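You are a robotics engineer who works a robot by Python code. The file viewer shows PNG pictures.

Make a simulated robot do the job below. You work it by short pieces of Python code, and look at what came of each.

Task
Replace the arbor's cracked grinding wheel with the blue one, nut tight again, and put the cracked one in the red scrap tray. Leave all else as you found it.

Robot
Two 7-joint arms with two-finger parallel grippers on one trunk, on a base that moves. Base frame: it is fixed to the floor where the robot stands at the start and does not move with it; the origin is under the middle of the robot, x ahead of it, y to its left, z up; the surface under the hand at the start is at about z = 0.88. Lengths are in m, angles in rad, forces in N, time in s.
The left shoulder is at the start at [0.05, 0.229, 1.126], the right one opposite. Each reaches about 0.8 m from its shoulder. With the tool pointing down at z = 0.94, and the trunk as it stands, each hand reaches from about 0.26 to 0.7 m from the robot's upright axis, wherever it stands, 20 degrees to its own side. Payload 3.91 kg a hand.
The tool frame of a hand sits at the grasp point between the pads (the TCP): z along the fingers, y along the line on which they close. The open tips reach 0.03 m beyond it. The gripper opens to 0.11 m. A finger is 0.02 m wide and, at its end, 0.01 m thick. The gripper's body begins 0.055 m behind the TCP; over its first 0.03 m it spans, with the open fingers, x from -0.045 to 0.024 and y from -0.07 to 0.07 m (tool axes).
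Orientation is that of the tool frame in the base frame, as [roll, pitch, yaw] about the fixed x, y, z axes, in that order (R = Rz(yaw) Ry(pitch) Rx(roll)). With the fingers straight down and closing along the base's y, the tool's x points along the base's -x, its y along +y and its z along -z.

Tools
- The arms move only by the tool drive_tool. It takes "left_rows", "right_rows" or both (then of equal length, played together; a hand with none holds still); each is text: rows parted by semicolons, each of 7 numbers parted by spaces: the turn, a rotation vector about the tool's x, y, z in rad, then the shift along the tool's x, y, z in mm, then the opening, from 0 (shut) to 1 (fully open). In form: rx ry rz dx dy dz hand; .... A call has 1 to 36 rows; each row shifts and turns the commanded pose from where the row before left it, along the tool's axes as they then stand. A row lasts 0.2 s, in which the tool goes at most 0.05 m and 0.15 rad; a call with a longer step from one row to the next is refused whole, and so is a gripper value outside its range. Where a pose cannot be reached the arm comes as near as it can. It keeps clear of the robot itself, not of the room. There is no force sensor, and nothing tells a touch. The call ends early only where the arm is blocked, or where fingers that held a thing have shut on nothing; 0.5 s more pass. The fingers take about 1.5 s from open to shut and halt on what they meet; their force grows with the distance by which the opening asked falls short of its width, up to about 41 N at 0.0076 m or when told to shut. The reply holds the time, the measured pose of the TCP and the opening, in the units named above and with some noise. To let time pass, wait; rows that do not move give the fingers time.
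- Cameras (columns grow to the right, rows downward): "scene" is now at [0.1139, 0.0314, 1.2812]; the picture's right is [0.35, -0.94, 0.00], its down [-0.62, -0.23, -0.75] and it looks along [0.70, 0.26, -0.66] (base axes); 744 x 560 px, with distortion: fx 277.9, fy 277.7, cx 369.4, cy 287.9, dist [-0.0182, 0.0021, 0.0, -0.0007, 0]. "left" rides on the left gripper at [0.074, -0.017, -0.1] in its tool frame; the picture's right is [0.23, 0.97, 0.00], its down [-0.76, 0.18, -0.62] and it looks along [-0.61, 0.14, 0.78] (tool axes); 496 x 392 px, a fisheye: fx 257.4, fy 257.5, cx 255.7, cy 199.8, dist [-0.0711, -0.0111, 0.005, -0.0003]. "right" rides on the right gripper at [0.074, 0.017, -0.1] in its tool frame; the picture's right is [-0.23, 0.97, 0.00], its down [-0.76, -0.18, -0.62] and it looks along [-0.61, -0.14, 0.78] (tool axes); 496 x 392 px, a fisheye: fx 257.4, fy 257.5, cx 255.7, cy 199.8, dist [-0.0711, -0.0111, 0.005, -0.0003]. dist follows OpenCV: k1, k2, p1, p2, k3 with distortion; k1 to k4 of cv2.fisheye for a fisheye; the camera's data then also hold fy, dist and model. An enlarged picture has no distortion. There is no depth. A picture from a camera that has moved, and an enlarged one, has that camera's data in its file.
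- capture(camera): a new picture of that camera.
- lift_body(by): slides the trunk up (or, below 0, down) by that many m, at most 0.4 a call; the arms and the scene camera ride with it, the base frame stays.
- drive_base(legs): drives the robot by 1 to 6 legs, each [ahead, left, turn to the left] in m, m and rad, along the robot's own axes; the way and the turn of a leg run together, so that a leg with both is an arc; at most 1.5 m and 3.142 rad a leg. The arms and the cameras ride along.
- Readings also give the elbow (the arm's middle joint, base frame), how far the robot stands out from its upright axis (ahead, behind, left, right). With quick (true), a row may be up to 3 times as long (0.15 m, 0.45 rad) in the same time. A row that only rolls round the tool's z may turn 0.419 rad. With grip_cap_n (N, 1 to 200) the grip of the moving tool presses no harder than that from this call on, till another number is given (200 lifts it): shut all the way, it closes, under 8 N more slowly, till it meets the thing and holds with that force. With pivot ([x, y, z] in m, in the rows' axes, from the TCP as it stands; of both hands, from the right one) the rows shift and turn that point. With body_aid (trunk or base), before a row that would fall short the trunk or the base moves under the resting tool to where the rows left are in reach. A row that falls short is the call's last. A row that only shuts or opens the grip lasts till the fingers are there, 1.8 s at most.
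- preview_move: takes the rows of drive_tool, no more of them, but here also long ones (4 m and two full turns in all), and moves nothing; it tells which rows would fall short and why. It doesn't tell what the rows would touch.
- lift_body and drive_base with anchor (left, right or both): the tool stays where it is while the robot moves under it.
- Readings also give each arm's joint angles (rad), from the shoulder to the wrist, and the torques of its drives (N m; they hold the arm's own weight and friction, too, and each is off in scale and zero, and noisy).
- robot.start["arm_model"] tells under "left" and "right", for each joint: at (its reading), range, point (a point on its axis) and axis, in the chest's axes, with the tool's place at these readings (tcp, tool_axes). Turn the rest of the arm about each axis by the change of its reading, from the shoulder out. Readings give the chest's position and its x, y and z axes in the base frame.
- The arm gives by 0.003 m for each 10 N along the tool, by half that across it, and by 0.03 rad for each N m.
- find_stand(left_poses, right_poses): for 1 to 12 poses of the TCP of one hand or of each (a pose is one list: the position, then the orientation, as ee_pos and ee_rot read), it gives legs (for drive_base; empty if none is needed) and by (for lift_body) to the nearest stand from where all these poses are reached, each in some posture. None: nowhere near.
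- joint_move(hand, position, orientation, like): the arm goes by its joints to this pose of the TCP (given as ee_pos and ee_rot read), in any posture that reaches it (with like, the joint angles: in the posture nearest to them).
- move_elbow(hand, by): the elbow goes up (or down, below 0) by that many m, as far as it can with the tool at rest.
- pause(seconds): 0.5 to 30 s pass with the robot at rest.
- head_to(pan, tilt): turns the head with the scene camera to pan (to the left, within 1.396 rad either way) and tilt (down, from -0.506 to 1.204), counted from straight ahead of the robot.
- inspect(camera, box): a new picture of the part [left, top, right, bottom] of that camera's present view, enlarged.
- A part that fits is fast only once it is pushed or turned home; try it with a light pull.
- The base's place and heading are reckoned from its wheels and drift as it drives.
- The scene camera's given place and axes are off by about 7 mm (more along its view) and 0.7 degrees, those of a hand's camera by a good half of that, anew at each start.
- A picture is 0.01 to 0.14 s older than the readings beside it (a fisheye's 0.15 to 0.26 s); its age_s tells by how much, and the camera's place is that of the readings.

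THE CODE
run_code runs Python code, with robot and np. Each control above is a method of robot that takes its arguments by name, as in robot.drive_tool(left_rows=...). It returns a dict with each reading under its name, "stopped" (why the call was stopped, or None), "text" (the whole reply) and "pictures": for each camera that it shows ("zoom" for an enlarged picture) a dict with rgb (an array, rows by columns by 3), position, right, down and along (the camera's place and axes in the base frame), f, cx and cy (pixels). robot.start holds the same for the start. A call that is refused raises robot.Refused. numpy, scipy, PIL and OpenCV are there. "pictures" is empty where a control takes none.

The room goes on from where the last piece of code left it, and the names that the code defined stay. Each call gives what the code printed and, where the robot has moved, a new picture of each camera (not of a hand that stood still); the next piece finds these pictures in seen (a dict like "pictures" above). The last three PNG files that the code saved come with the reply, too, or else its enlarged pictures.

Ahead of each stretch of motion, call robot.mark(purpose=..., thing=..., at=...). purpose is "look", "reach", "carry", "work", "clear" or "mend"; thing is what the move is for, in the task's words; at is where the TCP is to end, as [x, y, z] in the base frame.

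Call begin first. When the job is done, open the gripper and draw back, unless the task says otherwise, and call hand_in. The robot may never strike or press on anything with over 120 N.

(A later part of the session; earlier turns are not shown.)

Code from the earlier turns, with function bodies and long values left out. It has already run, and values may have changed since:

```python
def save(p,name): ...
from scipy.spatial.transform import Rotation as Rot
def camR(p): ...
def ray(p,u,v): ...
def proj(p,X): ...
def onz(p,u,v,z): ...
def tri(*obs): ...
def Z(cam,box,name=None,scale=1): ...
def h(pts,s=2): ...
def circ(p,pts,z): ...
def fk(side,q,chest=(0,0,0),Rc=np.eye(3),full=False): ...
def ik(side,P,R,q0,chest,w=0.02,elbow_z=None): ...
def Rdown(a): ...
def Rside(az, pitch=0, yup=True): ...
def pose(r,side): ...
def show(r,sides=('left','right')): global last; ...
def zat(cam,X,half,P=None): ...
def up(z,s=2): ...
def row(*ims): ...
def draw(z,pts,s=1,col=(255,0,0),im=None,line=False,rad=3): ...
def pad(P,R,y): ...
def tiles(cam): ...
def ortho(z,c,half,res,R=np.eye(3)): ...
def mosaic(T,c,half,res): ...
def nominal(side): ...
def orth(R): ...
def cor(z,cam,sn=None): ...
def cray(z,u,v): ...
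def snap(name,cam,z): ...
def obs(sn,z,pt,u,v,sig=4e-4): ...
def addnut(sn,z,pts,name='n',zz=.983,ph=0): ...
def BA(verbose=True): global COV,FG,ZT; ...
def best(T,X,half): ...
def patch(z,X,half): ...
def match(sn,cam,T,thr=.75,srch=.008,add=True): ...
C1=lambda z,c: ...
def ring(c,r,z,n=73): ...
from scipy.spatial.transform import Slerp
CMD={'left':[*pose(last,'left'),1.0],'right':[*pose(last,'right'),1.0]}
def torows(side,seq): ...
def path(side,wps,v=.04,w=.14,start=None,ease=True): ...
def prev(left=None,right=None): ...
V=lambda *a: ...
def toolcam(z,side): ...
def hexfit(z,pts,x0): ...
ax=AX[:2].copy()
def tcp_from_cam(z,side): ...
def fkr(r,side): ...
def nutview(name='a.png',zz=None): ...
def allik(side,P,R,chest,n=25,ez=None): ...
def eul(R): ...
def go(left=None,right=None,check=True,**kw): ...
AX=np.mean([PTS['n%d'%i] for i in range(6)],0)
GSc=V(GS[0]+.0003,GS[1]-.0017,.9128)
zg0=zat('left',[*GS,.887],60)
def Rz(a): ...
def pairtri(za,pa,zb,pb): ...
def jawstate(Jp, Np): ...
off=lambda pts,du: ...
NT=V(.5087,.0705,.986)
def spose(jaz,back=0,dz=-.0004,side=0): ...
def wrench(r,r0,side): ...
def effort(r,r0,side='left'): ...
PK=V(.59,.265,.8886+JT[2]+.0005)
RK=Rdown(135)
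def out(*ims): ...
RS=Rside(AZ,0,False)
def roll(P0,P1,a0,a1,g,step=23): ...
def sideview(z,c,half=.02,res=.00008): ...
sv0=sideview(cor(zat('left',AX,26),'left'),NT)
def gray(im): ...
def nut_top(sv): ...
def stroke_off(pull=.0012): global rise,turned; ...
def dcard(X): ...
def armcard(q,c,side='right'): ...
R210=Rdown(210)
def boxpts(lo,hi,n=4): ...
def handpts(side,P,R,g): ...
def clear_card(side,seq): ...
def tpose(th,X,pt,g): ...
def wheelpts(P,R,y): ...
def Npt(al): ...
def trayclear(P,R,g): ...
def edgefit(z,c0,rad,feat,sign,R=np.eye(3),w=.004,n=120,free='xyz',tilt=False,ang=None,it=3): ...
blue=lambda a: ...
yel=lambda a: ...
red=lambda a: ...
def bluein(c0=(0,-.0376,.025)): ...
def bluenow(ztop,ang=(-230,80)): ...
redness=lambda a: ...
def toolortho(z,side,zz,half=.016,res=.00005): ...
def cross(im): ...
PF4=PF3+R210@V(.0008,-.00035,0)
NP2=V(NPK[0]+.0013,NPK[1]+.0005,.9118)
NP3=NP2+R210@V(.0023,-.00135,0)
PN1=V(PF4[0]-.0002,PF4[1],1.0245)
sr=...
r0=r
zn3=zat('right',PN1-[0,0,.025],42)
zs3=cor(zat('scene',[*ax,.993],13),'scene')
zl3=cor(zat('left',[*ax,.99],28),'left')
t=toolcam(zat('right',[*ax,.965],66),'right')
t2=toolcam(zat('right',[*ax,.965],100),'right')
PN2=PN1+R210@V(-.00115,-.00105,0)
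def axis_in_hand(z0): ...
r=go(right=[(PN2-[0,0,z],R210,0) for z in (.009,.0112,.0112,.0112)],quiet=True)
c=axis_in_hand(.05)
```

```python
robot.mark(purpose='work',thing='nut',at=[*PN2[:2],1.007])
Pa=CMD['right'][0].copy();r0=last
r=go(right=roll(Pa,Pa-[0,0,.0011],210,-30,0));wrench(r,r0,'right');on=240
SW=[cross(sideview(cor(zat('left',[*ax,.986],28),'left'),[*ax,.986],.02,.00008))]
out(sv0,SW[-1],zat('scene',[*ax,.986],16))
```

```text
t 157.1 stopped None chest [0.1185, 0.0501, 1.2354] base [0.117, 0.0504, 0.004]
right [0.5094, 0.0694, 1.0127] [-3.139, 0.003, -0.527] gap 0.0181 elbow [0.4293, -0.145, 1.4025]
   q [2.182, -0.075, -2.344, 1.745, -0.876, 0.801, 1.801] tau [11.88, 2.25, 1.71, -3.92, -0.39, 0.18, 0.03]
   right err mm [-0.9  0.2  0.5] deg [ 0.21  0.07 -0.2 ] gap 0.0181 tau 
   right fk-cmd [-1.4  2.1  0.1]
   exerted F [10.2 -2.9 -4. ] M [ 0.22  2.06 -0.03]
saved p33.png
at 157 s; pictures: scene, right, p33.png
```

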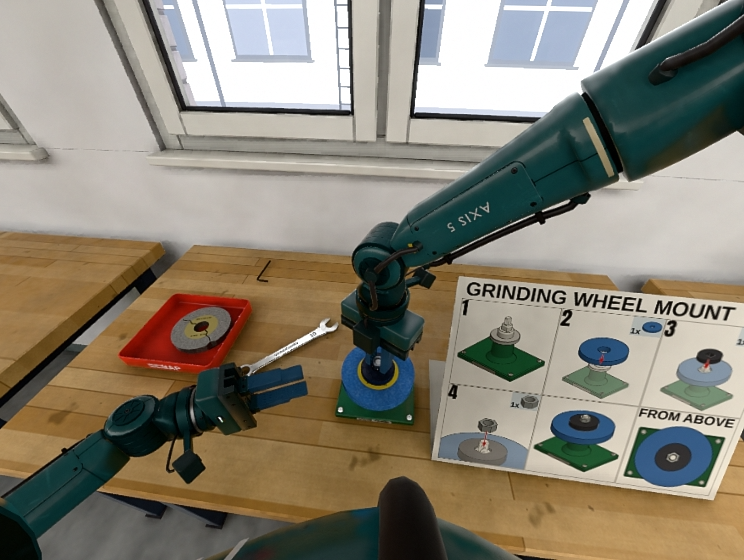

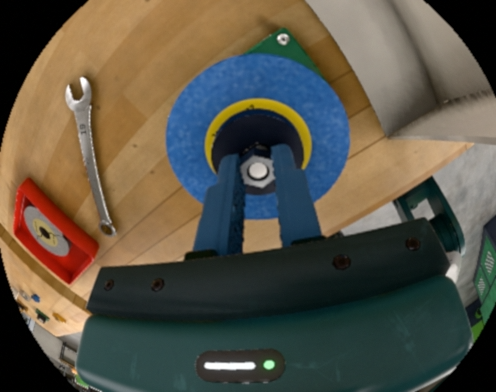

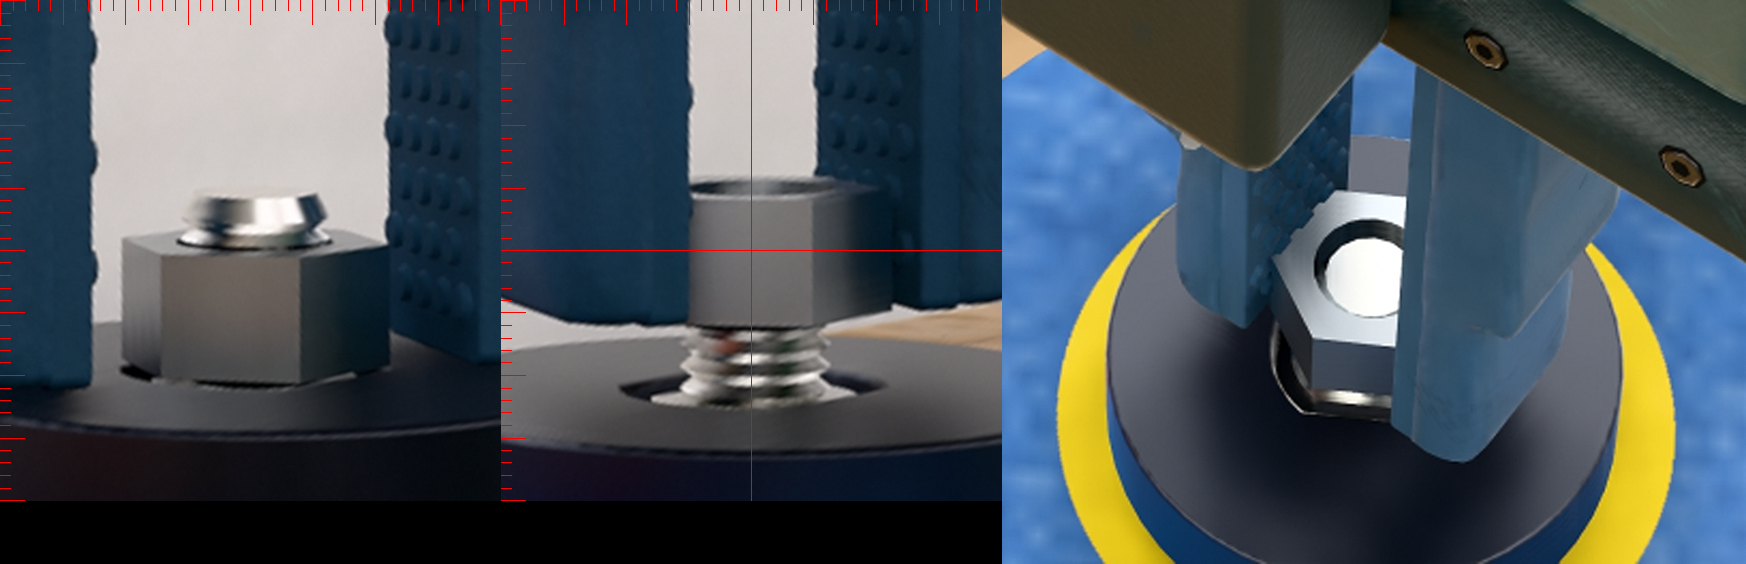

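```python
def nut_low(sv):
    g=gray(sv[:,205:245]).mean(1);vf=425+np.argmin(np.diff(g[425:475]))
    gg=np.abs(np.diff(gray(sv[:,300:308]).mean(1)));v=60+np.argmax(gg[60:300]>6)
    return vf,v
PX=V(.5099,.0692,0)
def zfor(on): return .9768+.0312+.007-.00175*on/360
def stroke_on(deg=240):
    global on
    P0=PX+[0,0,zfor(on)]
    r=go(right=[(CMD['right'][0],CMD['right'][1],.26)]+roll(CMD['right'][0],P0,-30,210,.26),quiet=True)
    assert not r['stopped']
    r=go(right=[(P0,R210,0)]+roll(P0,PX+[0,0,zfor(on+deg)],210,210-deg,0),quiet=True);on+=deg
    SW.append(sideview(cor(zat('left',[*ax,.986],28),'left'),[*ax,.986],.02,.00008));print('on',on,nut_low(SW[-1]),r['right_elbow'])
    return (not r['stopped']) and r['right_finger_gap']<.0186 and abs(r['right_joint torques'][6])<.2
for i in range(4):
    if not stroke_on(): break
out(*SW[-4:])
```

```text
t 160.3 stopped None chest [0.1192, 0.0476, 1.2357] base [0.117, 0.0504, 0.004]
   right err mm [-0.6  0.7 -1.8] deg [-0.13 -0.07  0.23] gap 0.029 tau [12.63, 0.62, 5.56, -1.07, -0.05, -0.1, 0.06]
   right fk-cmd [ 0.2 -1.4 -2. ]
t 163.8 stopped None chest [0.1188, 0.0481, 1.2359] base [0.117, 0.0504, 0.004]
   right err mm [-2.3  0.  -1.9] deg [ 0.19  0.15 -0.31] gap 0.0181 tau [13.17, 2.98, 2.13, -4.26, -0.41, 0.08, 0.03]
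   right fk-cmd [-0.9 -0.5 -2.1]
on 480 (np.int64(447), np.int64(187)) [0.4325, -0.1433, 1.4007]
t 167.0 stopped None chest [0.1192, 0.0476, 1.2356] base [0.117, 0.0504, 0.004]
   right err mm [ 0.6  0.8 -2.6] deg [ 0.11 -0.    0.29] gap 0.0288 tau [12.61, -0.27, 5.79, -1.58, -0.07, -0.02, 0.0]
   right fk-cmd [ 0.6 -0.9 -2.8]
t 170.2 stopped None chest [0.119, 0.0477, 1.2358] base [0.117, 0.0504, 0.004]
   right err mm [-1.6  0.4 -2.6] deg [ 0.19  0.02 -0.14] gap 0.018 tau [14.11, 2.93, 3.49, -4.83, -0.45, -0.43, 0.05]
   right fk-cmd [-1.  -0.9 -3.2]
on 720 (np.int64(454), np.int64(207)) [0.4324, -0.1427, 1.3953]
t 173.5 stopped None chest [0.1182, 0.0485, 1.2354] base [0.117, 0.0504, 0.004]
   right err mm [ 0.8 -0.2 -1.4] deg [ 0.26 -0.05  0.29] gap 0.0292 tau [12.07, -0.06, 5.52, -1.59, 0.06, 0.0, 0.06]
   right fk-cmd [-0.2 -0.5 -1.4]
t 176.7 stopped None chest [0.1177, 0.0488, 1.2354] base [0.117, 0.0504, 0.004]
   right err mm [-1.9  1.6 -0.9] deg [0.17 0.23 0.15] gap 0.018 tau [13.25, 2.75, 1.97, -4.68, -0.61, 0.22, 0.06]
   right fk-cmd [-3.1  0.9 -1.4]
on 960 (np.int64(445), np.int64(208)) [0.4352, -0.1483, 1.3917]
t 180.0 stopped None chest [0.1187, 0.0496, 1.2358] base [0.117, 0.0504, 0.004]
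   right err mm [-1.6  0.5 -1.9] deg [ 0.21 -0.07  0.4 ] gap 0.029 tau [12.73, 0.54, 5.64, -1.5, 0.06, 0.03, 0.02]
   right fk-cmd [-0.8  1.6 -1.6]
t 183.2 stopped None chest [0.1186, 0.0491, 1.2347] base [0.117, 0.0504, 0.004]
   right err mm [-2.6  0.6 -1.3] deg [ 0.21 -0.05 -0.14] gap 0.0181 tau [13.16, 2.5, 2.52, -4.03, -0.4, 0.01, 0.06]
   right fk-cmd [-0.9  0.9 -1.7]
on 1200 (np.int64(449), np.int64(210)) [0.4384, -0.1516, 1.3875]
saved p34.png
at 183 s; pictures: scene, right
```

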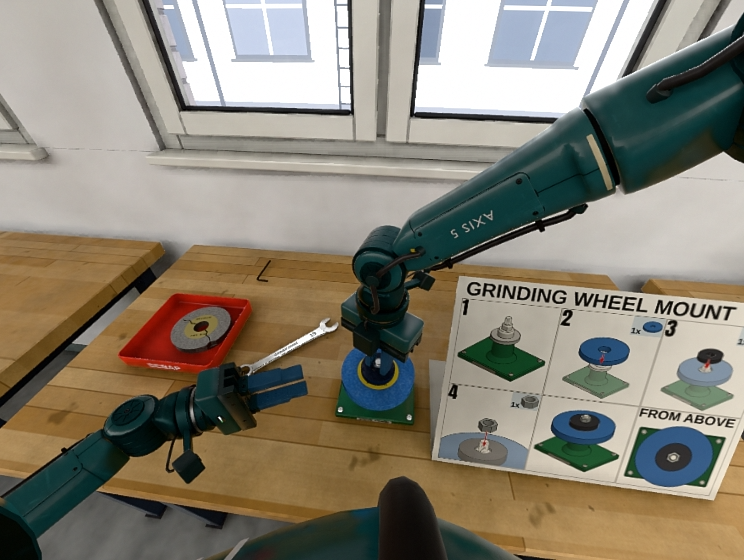

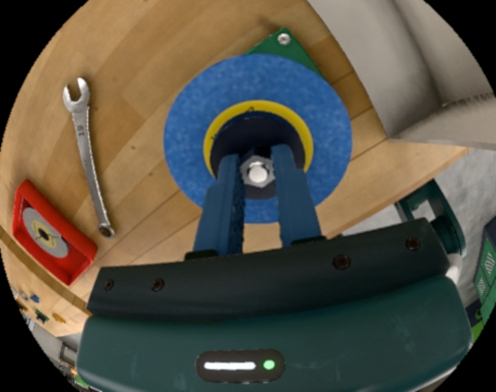

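View /workdir/runs/start0/p34.png

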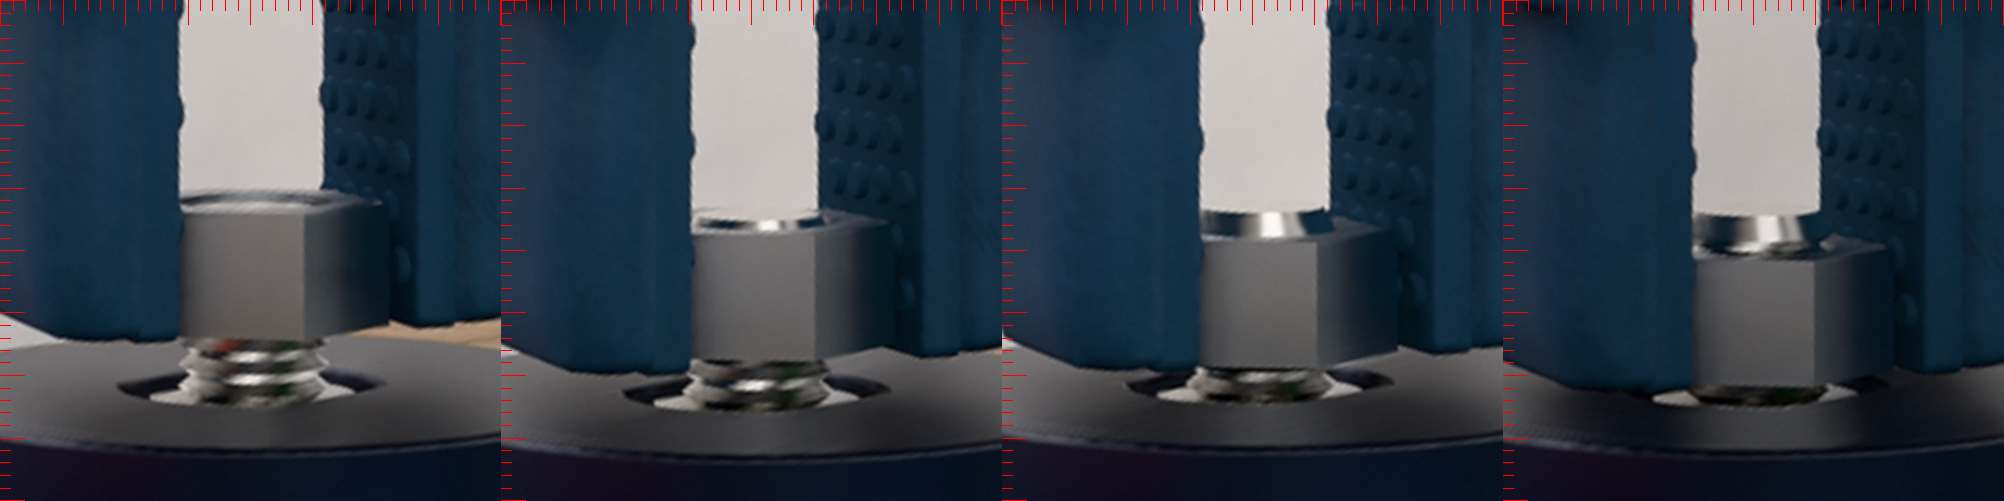

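```python
_z=zfor
def zfor(on): return _z(on)+.0012
ok=stroke_on(195);a=15
while ok and a>-36:
    a-=10;on+=10
    r=go(right=[(PX+[0,0,zfor(on)],Rdown(a+5),0),(PX+[0,0,zfor(on)],Rdown(a),0)],quiet=True)
    ok=abs(r['right_joint torques'][6])<.25 and r['right_finger_gap']<.0186
print(a,on)
out(sideview(cor(zat('left',[*ax,.986],28),'left'),[*ax,.986],.02,.00008),zat('scene',[*ax,.986],16),cross(toolortho(zat('right',AX,42),'right',.022,.02,.00008)))
```

```text
t 186.4 stopped None chest [0.1189, 0.0489, 1.2348] base [0.117, 0.0504, 0.004]
   right err mm [-1.6  1.1 -2.5] deg [ 0.26 -0.05  0.4 ] gap 0.029 tau [13.17, 0.75, 5.87, -1.19, 0.05, 0.07, 0.04]
   right fk-cmd [-0.3  0.6 -2.9]
t 189.6 stopped None chest [0.1192, 0.0495, 1.2359] base [0.117, 0.0505, 0.004]
   right err mm [-1.1  0.5 -2.1] deg [ 0.04  0.19 -0.1 ] gap 0.0182 tau [12.58, 1.43, 4.29, -3.87, -0.42, -0.15, 0.04]
   right fk-cmd [-0.8  0.8 -2.5]
on 1395 (np.int64(458), np.int64(60)) [0.4547, -0.1751, 1.3617]
t 190.4 stopped None chest [0.1191, 0.0493, 1.2359] base [0.117, 0.0504, 0.004]
   right err mm [-1.1  0.6 -2.1] deg [-0.05  0.23  0.04] gap 0.0182 tau [13.28, 1.6, 4.06, -4.11, -0.38, -0.34, 0.07]
   right fk-cmd [-0.9  1.1 -2.3]
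t 191.1 stopped None chest [0.1192, 0.0496, 1.236] base [0.117, 0.0504, 0.004]
   right err mm [-1.1  0.6 -2.1] deg [0.29 0.26 0.3 ] gap 0.0182 tau [13.25, 2.66, 3.3, -3.9, -0.35, -0.05, 0.2]
   right fk-cmd [-0.9  1.5 -2.1]
t 191.9 stopped None chest [0.1193, 0.0494, 1.236] base [0.117, 0.0504, 0.004]
   right err mm [-0.8  0.6 -2.1] deg [0.05 0.05 0.91] gap 0.0183 tau [12.14, 2.23, 3.96, -4.79, -0.1, -0.14, 0.49]
   right fk-cmd [-0.9  0.8 -2.8]
-15 1425
saved p35.png
at 192 s; pictures: scene, right, p35.png
```

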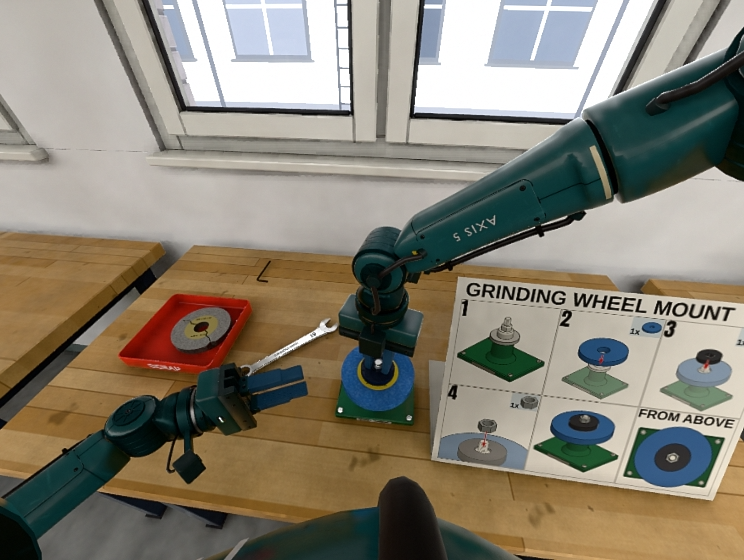

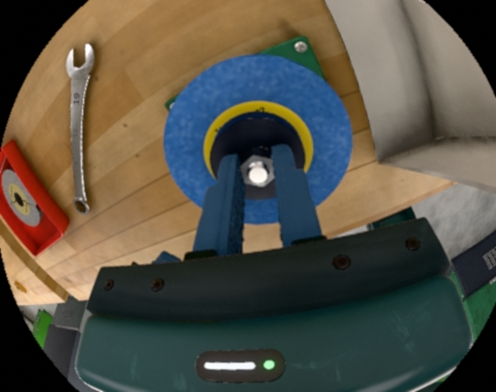

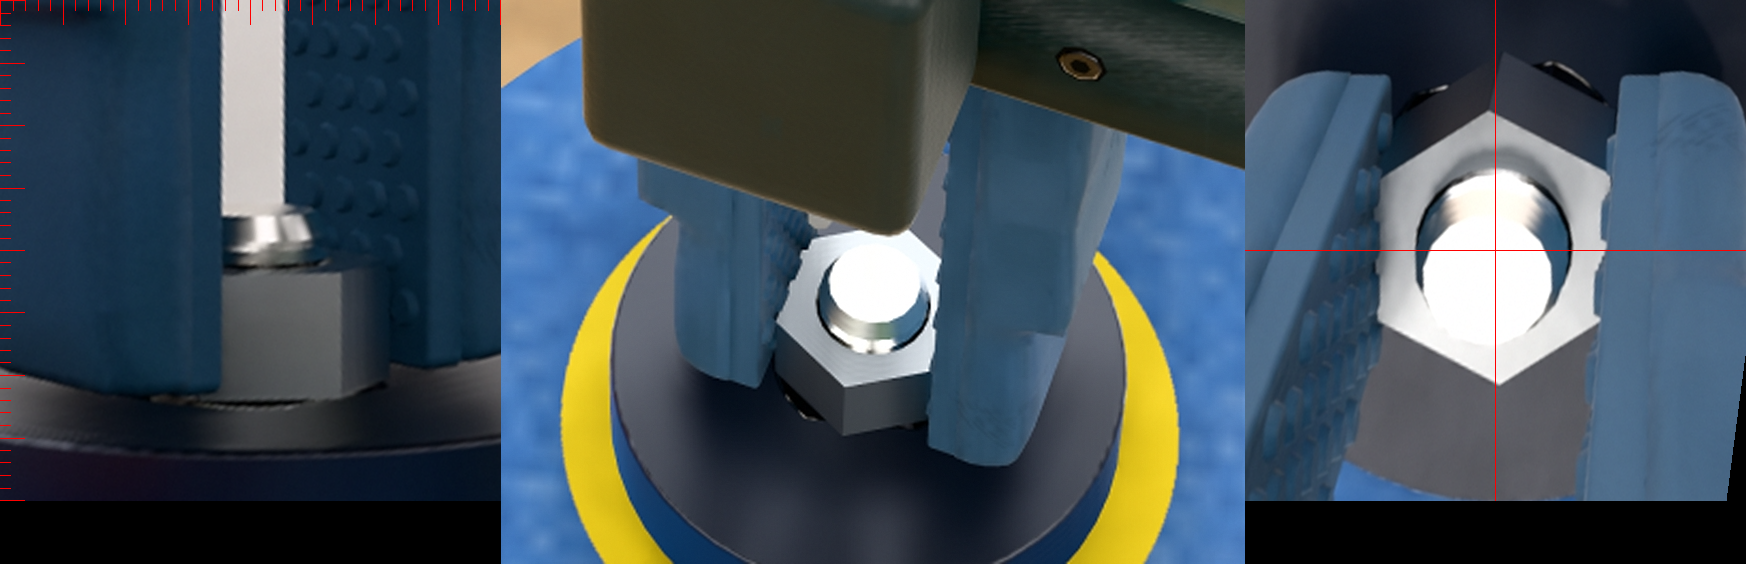

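```python
Pn=CMD['right'][0].copy();RP=V(.51,.012,1.17)
sr=path('right',[(Pn+[0,0,.055],Rdown(-13),.3),(RP,Rdown(-10),.3)],v=.035,start=(Pn,Rdown(-14),.3))
sl=path('left',[(V(.555,.26,1.01),Slerp([0,1],Rot.from_matrix([RK,RS]))(.3).as_matrix(),.33),(PK+[0,.001,.045],RK,.33),(PK+[0,.001,.009],RK,.33)])
print(clear_card('right',sr));prev(left=sl)
prev(left=sl[::2]+[sl[-1],(PK+[0,0,.1],RK,0),spose(168,.03),spose(168),spose(145),spose(145,.03),(V(.6,.22,1.02),Rdown(160),0),(GSc,Rdown(190.9),0)])
robot.mark(purpose='clear',thing='nut',at=RP.tolist())
r=go(right=[(Pn,Rdown(-14),.1),(Pn,Rdown(-14),.3)],quiet=True)
robot.mark(purpose='reach',thing='spanner',at=PK.tolist())
r=go(left=sl+[sl[-1]]*3,right=sr)
zl_=zat('left',[*PK[:2],.887],60)
n7=zat('right',AX,16);s7=zat('scene',AX,10)
out(cross(toolortho(zl_,'left',.0335,.04,.00016)),cross(toolortho(zg0,'left',.024,.04,.00016)),n7,s7['rgb'][:,100:644])
```

```text
0.035
16 rows: every row is in reach
16 rows: every row is in reach
t 192.6 stopped None chest [0.1194, 0.0494, 1.236] base [0.117, 0.0504, 0.004]
   right err mm [ 0.   0.9 -1.4] deg [ 0.16  0.02 -0.09] gap 0.0333 tau [12.06, 1.45, 4.02, -2.82, -0.02, -0.09, 0.05]
   right fk-cmd [ 0.7  1.2 -2.3]
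t 196.5 stopped None chest [0.1195, 0.0494, 1.2354] base [0.117, 0.0504, 0.004]
left [0.5894, 0.2648, 0.9227] [-3.139, 0.001, 2.356] gap 0.0359 elbow [0.3695, 0.4694, 1.095]
   q [0.911, 0.71, -1.044, 1.669, 1.096, -1.669, 0.016] tau [13.81, 2.6, 5.25, 1.88, -0.13, 0.03, 0.02]
right [0.5088, 0.0136, 1.1678] [-3.141, -0.005, -0.177] gap 0.0333 elbow [0.389, -0.2509, 1.4393]
   q [2.353, 0.286, -2.07, 1.808, -0.864, 1.244, 1.386] tau [10.73, 1.08, 4.3, -4.14, -0.09, -0.07, 0.01]
   left err mm [-0.6 -1.2 -0.1] deg [-0.15  0.06 -0.01] gap 0.0359 tau 
   right err mm [-1.2  1.6 -2.2] deg [-0.02 -0.29 -0.14] gap 0.0333 tau 
   left fk-cmd [ 0.1 -1.  -0.3]
   right fk-cmd [-1.   2.6 -1.7]
saved p36.png
at 197 s; pictures: scene, right, left
```

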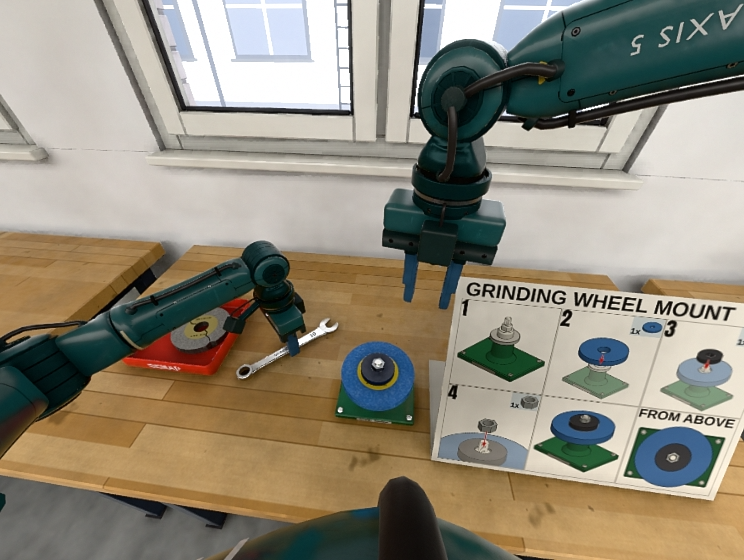

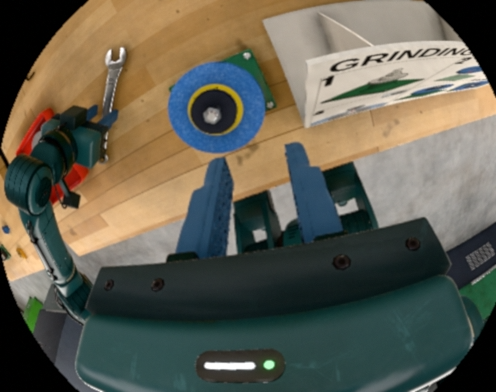

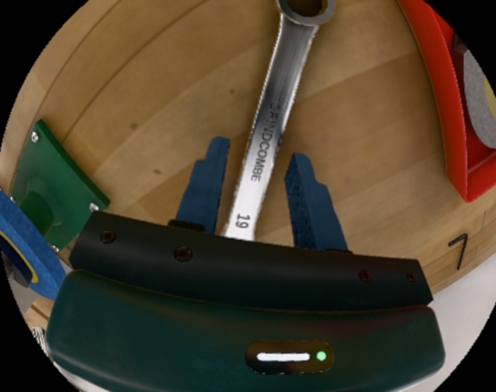

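View /workdir/runs/start0/p36.png

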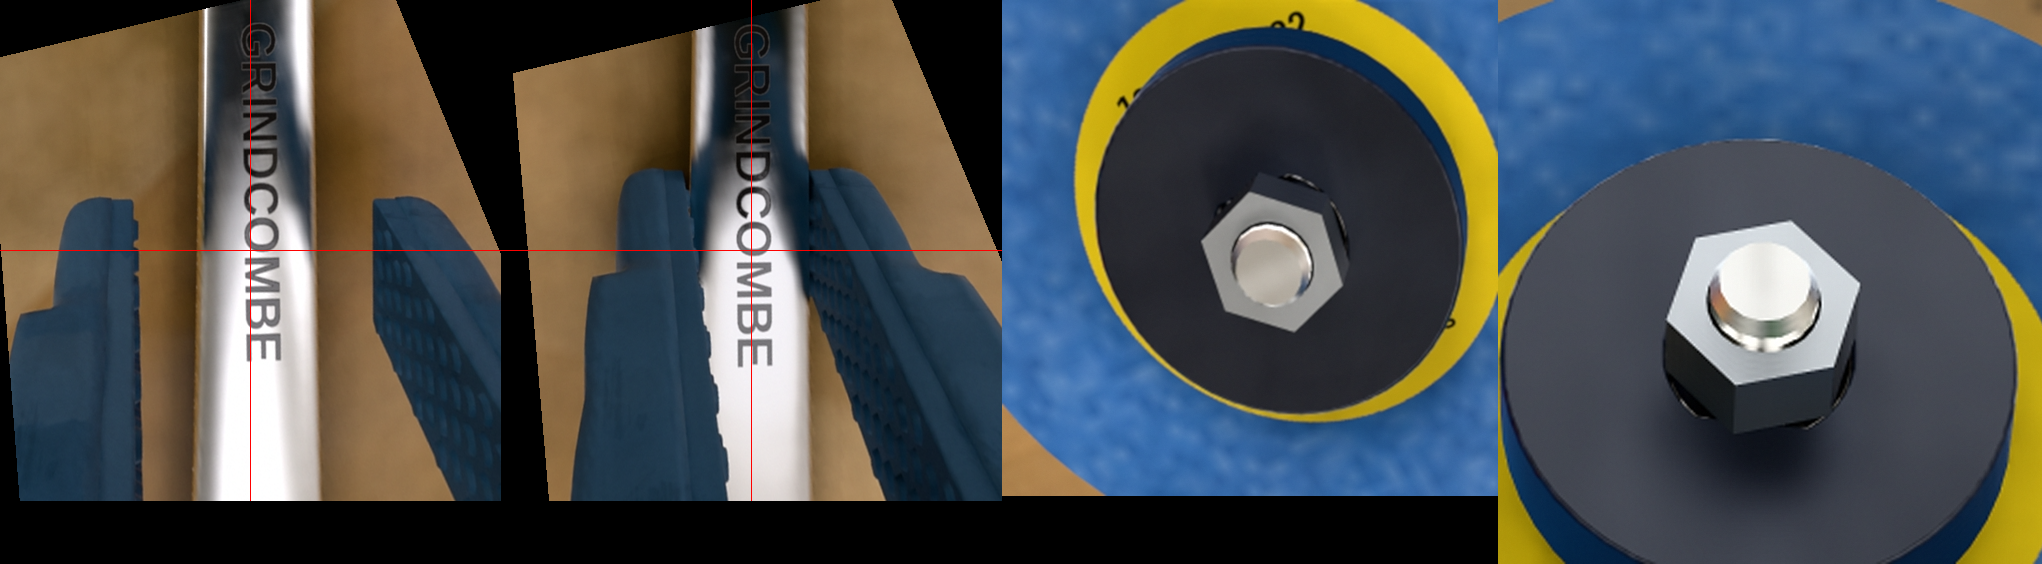

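```python
Np=pairtri(cor(s7,'scene'),[(u-1498+100,v) for u,v in [(1791,220),(1696,237),(1665,319),(1735,385),(1833,368),(1860,285)]],cor(n7,'right'),off([(1253,192),(1201,241),(1224,312),(1295,332),(1344,285),(1324,214)],1002))
c=Np.mean(0);NA=np.degrees(np.angle(np.mean(np.exp(6j*np.arctan2(Np[:,1]-c[1],Np[:,0]-c[0]))))/6);print(c,NA)
PK2=CMD['left'][0]+RK@V(.0008,.0013,0);PK2[2]=.9125
r=go(left=[(PK2+[0,0,.003],RK,.3),(PK2,RK,.27),(PK2,RK,0)]);assert .017<r['left_finger_gap']<.021;SP_fk=fkr(r,'left')[0]
JA=NA+120
robot.mark(purpose='carry',thing='spanner',at=spose(JA)[0].tolist())
sl=path('left',[(PK2+[0,0,.04],RK,0),(V(.57,.255,1.02),Rdown(124),0),(V(.525,.23,1.032),Rdown(103),0),spose(JA,.028,.003)],v=.035)
r=go(left=sl+[sl[-1]]*3)
J=NT+Rz(JA)@V(.015,0,0)
js=zat('scene',J,20);jr=zat('right',J,30)
out(up(js,1.5),up(jr,2))
```

```text
gaps [2.53 1.97 1.93 2.07 2.16 2.31]
[0.5092 0.0694 0.9846] -11.543163629621958
t 197.7 stopped None chest [0.1195, 0.0494, 1.2354] base [0.117, 0.0504, 0.004]
left [0.5901, 0.2669, 0.913] [-3.14, 0.0, 2.355] gap 0.019 elbow [0.3649, 0.4645, 1.0901]
   q [0.895, 0.709, -1.051, 1.651, 1.082, -1.644, 0.002] tau [14.29, 2.56, 5.24, 1.94, 0.01, -0.08, 0.01]
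   left err mm [-0.3 -0.6  0.5] deg [-0.06  0.06 -0.07] gap 0.019 tau 
   left fk-cmd [ 0.4 -0.2 -1.3]
t 200.2 stopped None chest [0.1196, 0.0494, 1.2358] base [0.117, 0.0504, 0.004]
left [0.4913, 0.1961, 1.0117] [-3.139, 0.0, 1.61] gap 0.019 elbow [0.3907, 0.476, 1.1502]
   q [1.185, 0.75, -1.253, 2.112, 1.358, -1.754, -0.234] tau [13.32, 1.7, 5.85, 1.13, -0.01, 0.01, -0.05]
   left err mm [-0.1 -1.8 -2. ] deg [-0.01  0.15 -0.11] gap 0.019 tau 
   left fk-cmd [ 0.2 -0.9 -2.2]
saved p37.png
at 200 s; pictures: scene, left
```

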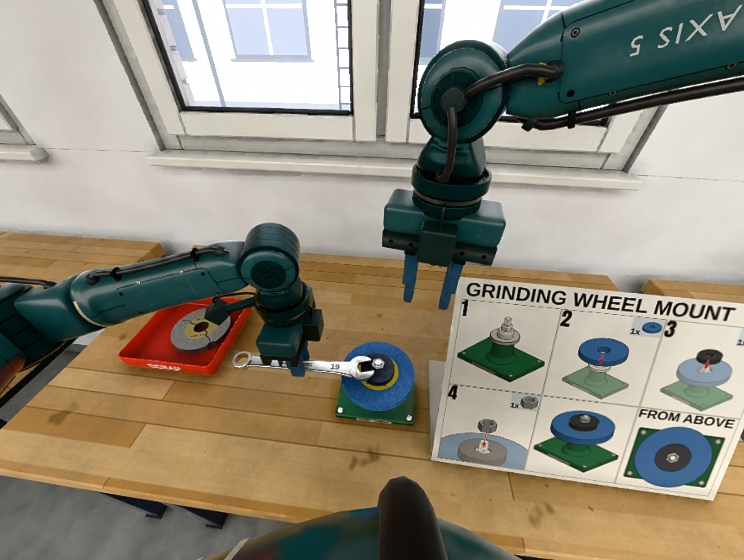

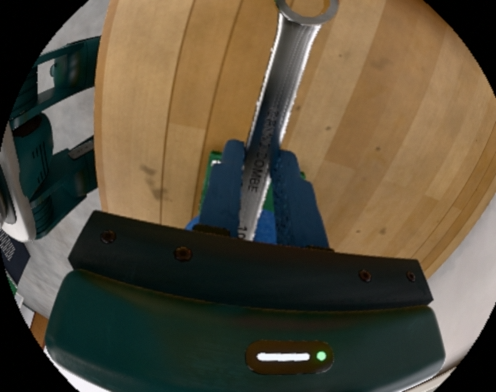

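View /workdir/runs/start0/p37.png

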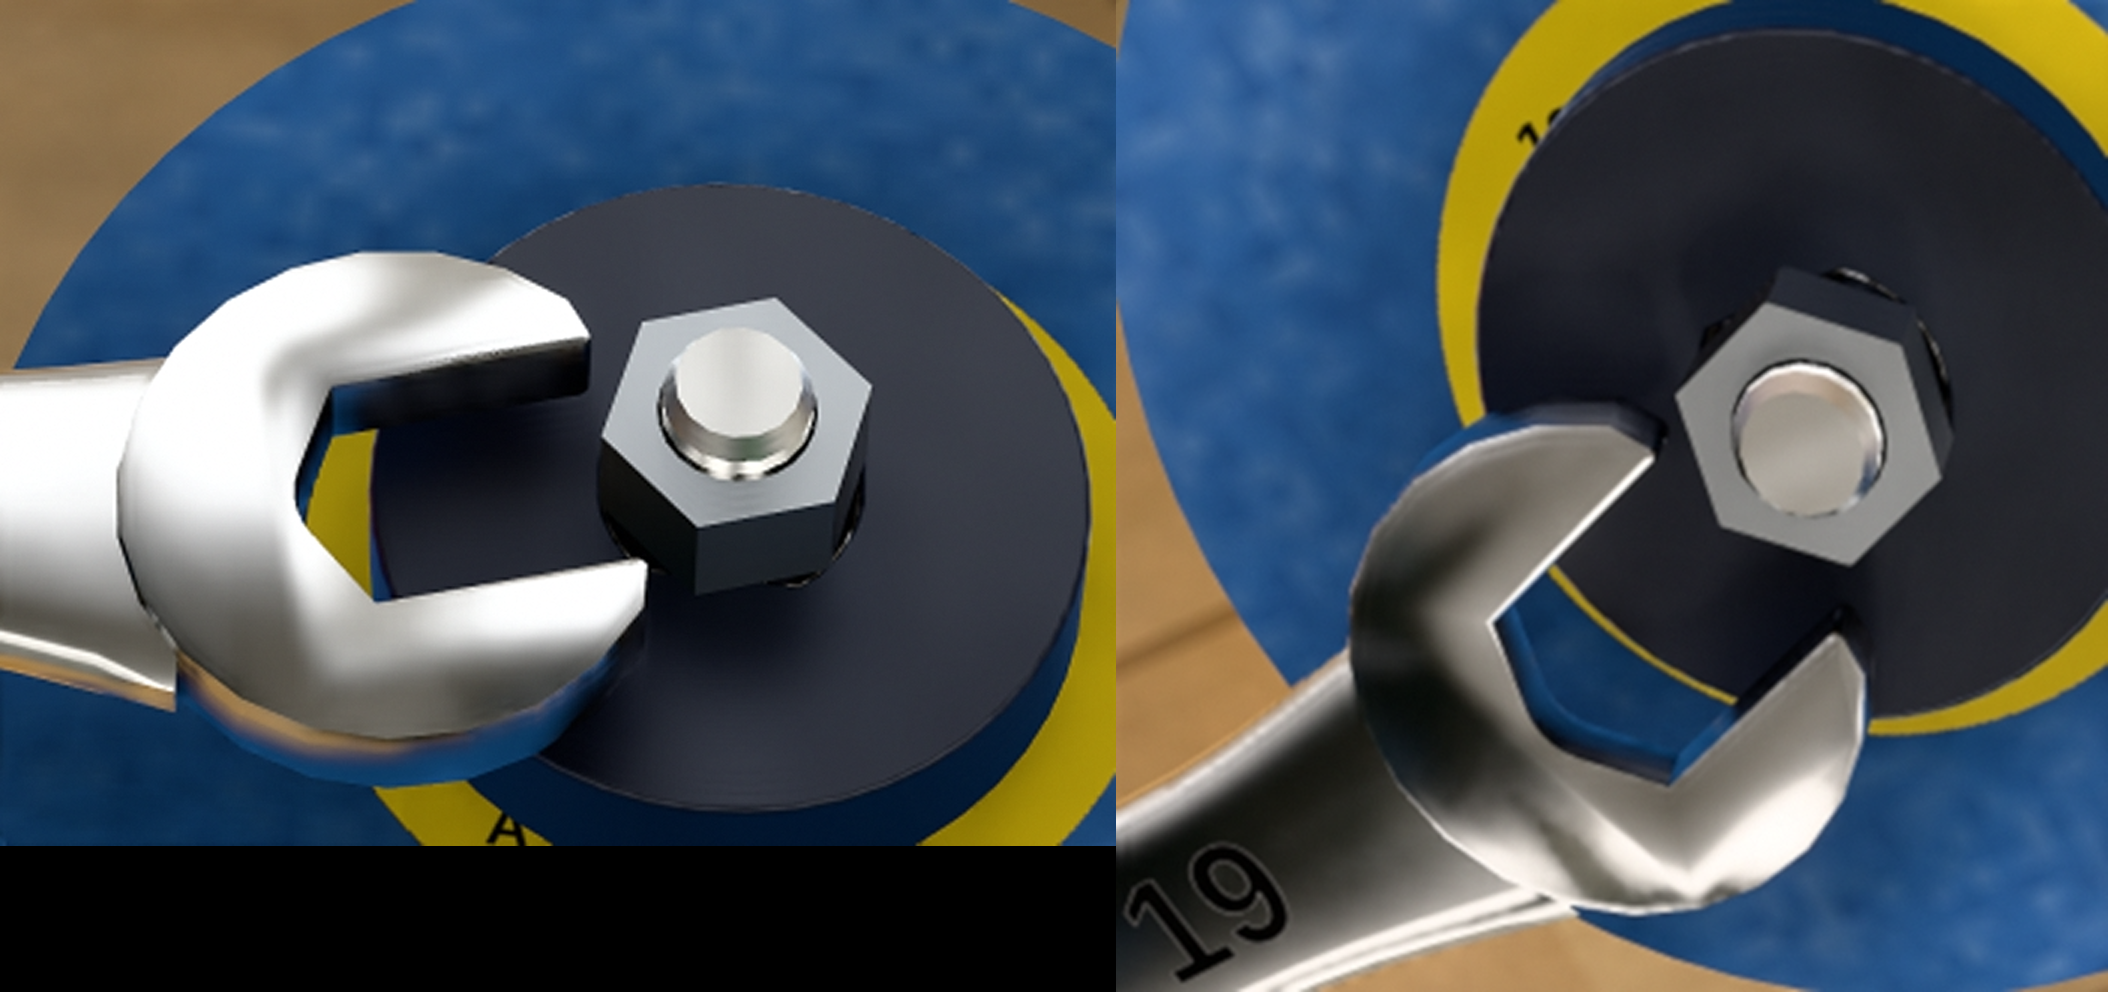

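```python
def anchor(z,pts):
    c=np.mean([onz(z,u,v,NT[2]) for u,v in pts],0);o=dict(z);o['position']=z['position']+NT-c;return o
def jawmeasure(js,jr,Js,Ns,Jr,Nr):
    Js,Ns,Jr,Nr=h(Js,1.5),h(Ns,1.5),h(off(Jr,1116)),h(off(Nr,1116))
    zs=anchor(cor(js,'scene'),Ns);zr=anchor(cor(jr,'right'),Nr)
    d=jawstate(pairtri(zs,Js,zr,Jr),pairtri(zs,Ns,zr,Nr));print('back, side, up (mm)',Rz(JA).T@d*1e3);return d
d=jawmeasure(js,jr,[(589,336),(330,388),(375,602),(645,560)],[(777,297),(642,322),(601,437),(697,528),(835,502),(872,386)],[(1654,457),(1493,623),(1670,786),(1838,632)],[(1768,302),(1674,394),(1721,525),(1850,567),(1942,478),(1902,347)])
```

```text
gaps [0.46 0.51 0.54 0.34]
gaps [0.08 0.05 0.08 0.08 0.01 0.02]
nut [0.5087 0.0705 0.986 ] angle -11.46 seat [0.4984 0.094  0.9875] axis az 108.27 by width 108.46 pitch 0.33 roll 0.79 widths 0.02001 0.01935
back, side, up (mm) [25.5593  2.2752  1.4797]
at 200 s; pictures: none, as the robot has not moved
```

```python
JT=CMD['left'][1].T@(NT+d-CMD['left'][0]);print(JT)
robot.mark(purpose='reach',thing='nut',at=spose(JA)[0].tolist())
sl=[spose(JA,.024,.0005,.001),spose(JA,.022)]
r=go(left=sl+[sl[-1]]*3,quiet=True);r0=r
js=zat('scene',J,20);jr=zat('right',J,30)
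out(up(js,1.5),up(jr,2))
```

```text
[-0.1041  0.0028  0.0262]
t 201.3 stopped None chest [0.1196, 0.0494, 1.2358] base [0.117, 0.0504, 0.004]
   left err mm [-0.2 -1.7 -1.1] deg [0.05 0.15 0.  ] gap 0.019 tau [13.34, 1.66, 5.74, 1.2, 0.02, -0.04, -0.01]
   left fk-cmd [ 1.  -0.9 -1.6]
saved p38.png
at 201 s; pictures: scene, left
```

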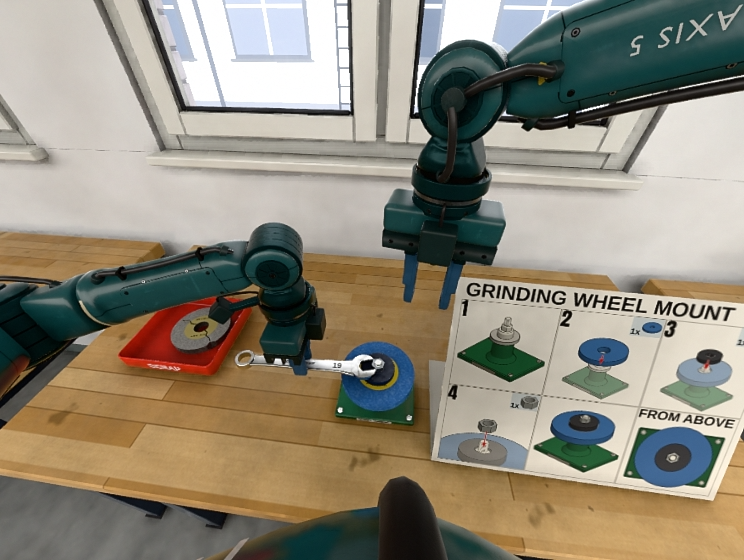

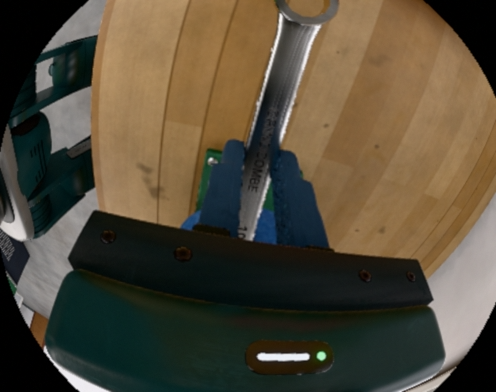

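View /workdir/runs/start0/p38.png

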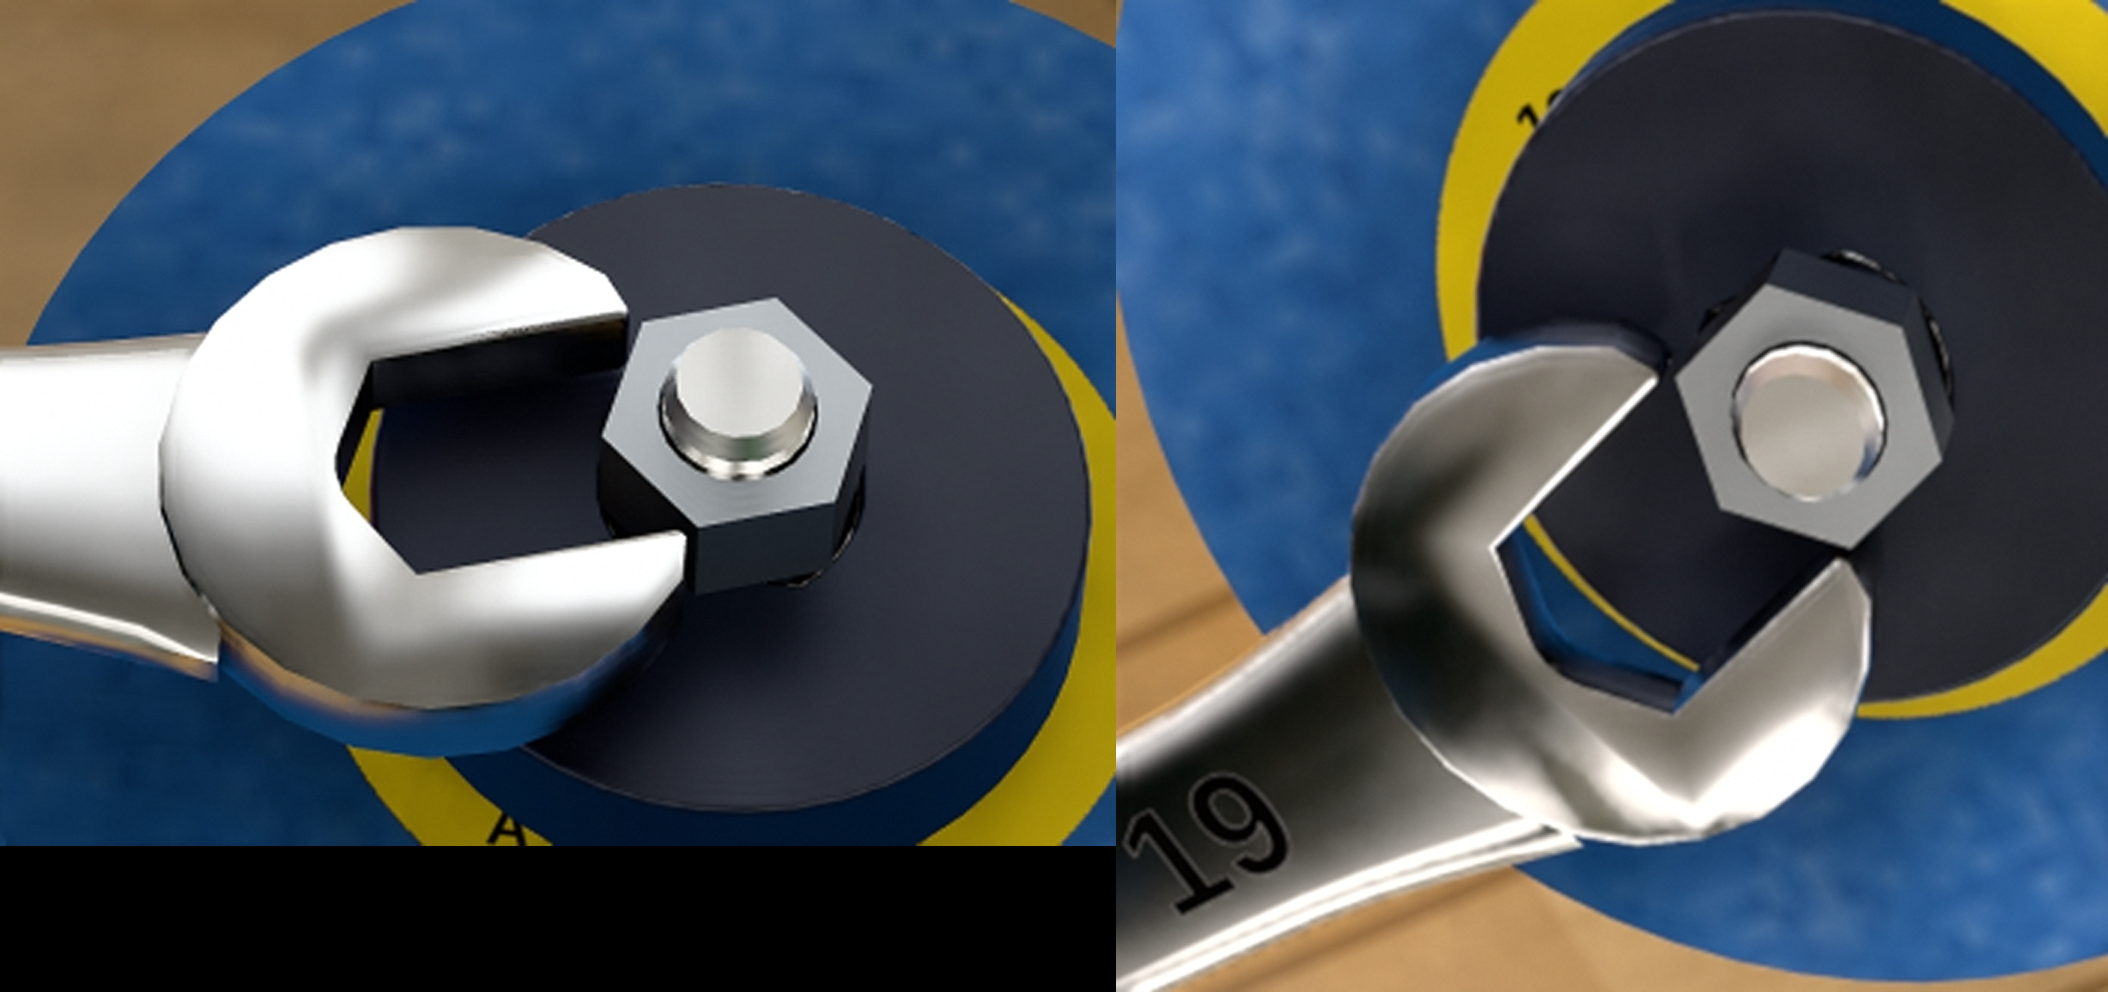

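```python
d=jawmeasure(js,jr,[(628,311),(371,362),(416,575),(684,532)],[(777,297),(642,322),(601,437),(697,528),(835,502),(872,386)],[(1657,377),(1494,547),(1673,714),(1840,558)],[(1768,282),(1674,376),(1721,507),(1851,550),(1943,461),(1903,328)])
assert abs((Rz(JA).T@d)[1])<.001
JT=CMD['left'][1].T@(NT+d-CMD['left'][0])
sl=[spose(JA,b) for b in (.0205,.018,.013,.007,.0025,.0008)]
r=go(left=sl+[sl[-1]],quiet=True);x=wrench(r,r0,'left')
ims=[zat('right',NT,24)]
assert np.linalg.norm(x[:2])<12
robot.mark(purpose='work',thing='nut',at=spose(88)[0].tolist())
for aa in ((106,103,100),(97.5,95),(93,91)):
    r=go(left=[spose(a,.0008) for a in aa],quiet=True);T=effort(r,r0);ja=aa[-1]
    ims.append(zat('right',NT,24))
    if abs(T)>2.0: break
print(ja);out(*ims)
```

```text
gaps [0.01 0.02 0.09 0.31]
gaps [0.07 0.06 0.07 0.06 0.02 0.  ]
nut [0.5087 0.0705 0.986 ] angle -11.45 seat [0.5022 0.0915 0.986 ] axis az 108.36 by width 108.12 pitch 0.49 roll 0.65 widths 0.02001 0.01942
back, side, up (mm) [22.0104 -0.5028  0.0132]
t 202.8 stopped None chest [0.1193, 0.0497, 1.2358] base [0.1169, 0.0504, 0.004]
   left err mm [ 0.8 -0.2 -0.5] deg [-0.07  0.26 -0.17] gap 0.019 tau [13.73, 0.72, 6.09, 1.12, -0.4, 0.24, 0.13]
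   left fk-cmd [ 1.  -0.3 -1.4]
   exerted F [ 1.3 -3.4  0.1] M [ 0.47 -0.21  0.14]
t 203.9 stopped None chest [0.1189, 0.0497, 1.2358] base [0.1169, 0.0504, 0.004]
   left err mm [-2.  -0.6 -1.8] deg [0.13 0.19 0.9 ] gap 0.019 tau [16.76, -0.09, 6.99, 0.46, -1.55, 0.61, -0.47]
   left fk-cmd [-1.9  0.3 -2.1]
   F [ 7.7 -1.3  0.8] Mz -0.47 torque about arbor -1.27
t 204.7 stopped None chest [0.1178, 0.0504, 1.2363] base [0.1169, 0.0504, 0.004]
   left err mm [-2.4  0.2 -1.8] deg [0.18 0.35 0.74] gap 0.019 tau [16.53, -0.24, 6.6, 0.65, -2.03, 0.94, -0.56]
   left fk-cmd [-2.2  1.2 -1.8]
   F [ 9.6 -2.1 -1.4] Mz -0.57 torque about arbor -1.59
t 205.4 stopped None chest [0.1178, 0.0502, 1.2362] base [0.1169, 0.0504, 0.004]
   left err mm [-3.3  2.  -0.9] deg [-0.03  0.58  1.13] gap 0.019 tau [17.68, 0.01, 7.87, 0.69, -2.14, 1.39, -0.73]
   left fk-cmd [-3.1  0.9 -1.3]
   F [11.2 -3.4  1.4] Mz -0.73 torque about arbor -1.94
91
saved p39.png
at 205 s; pictures: scene, left, p39.png
```

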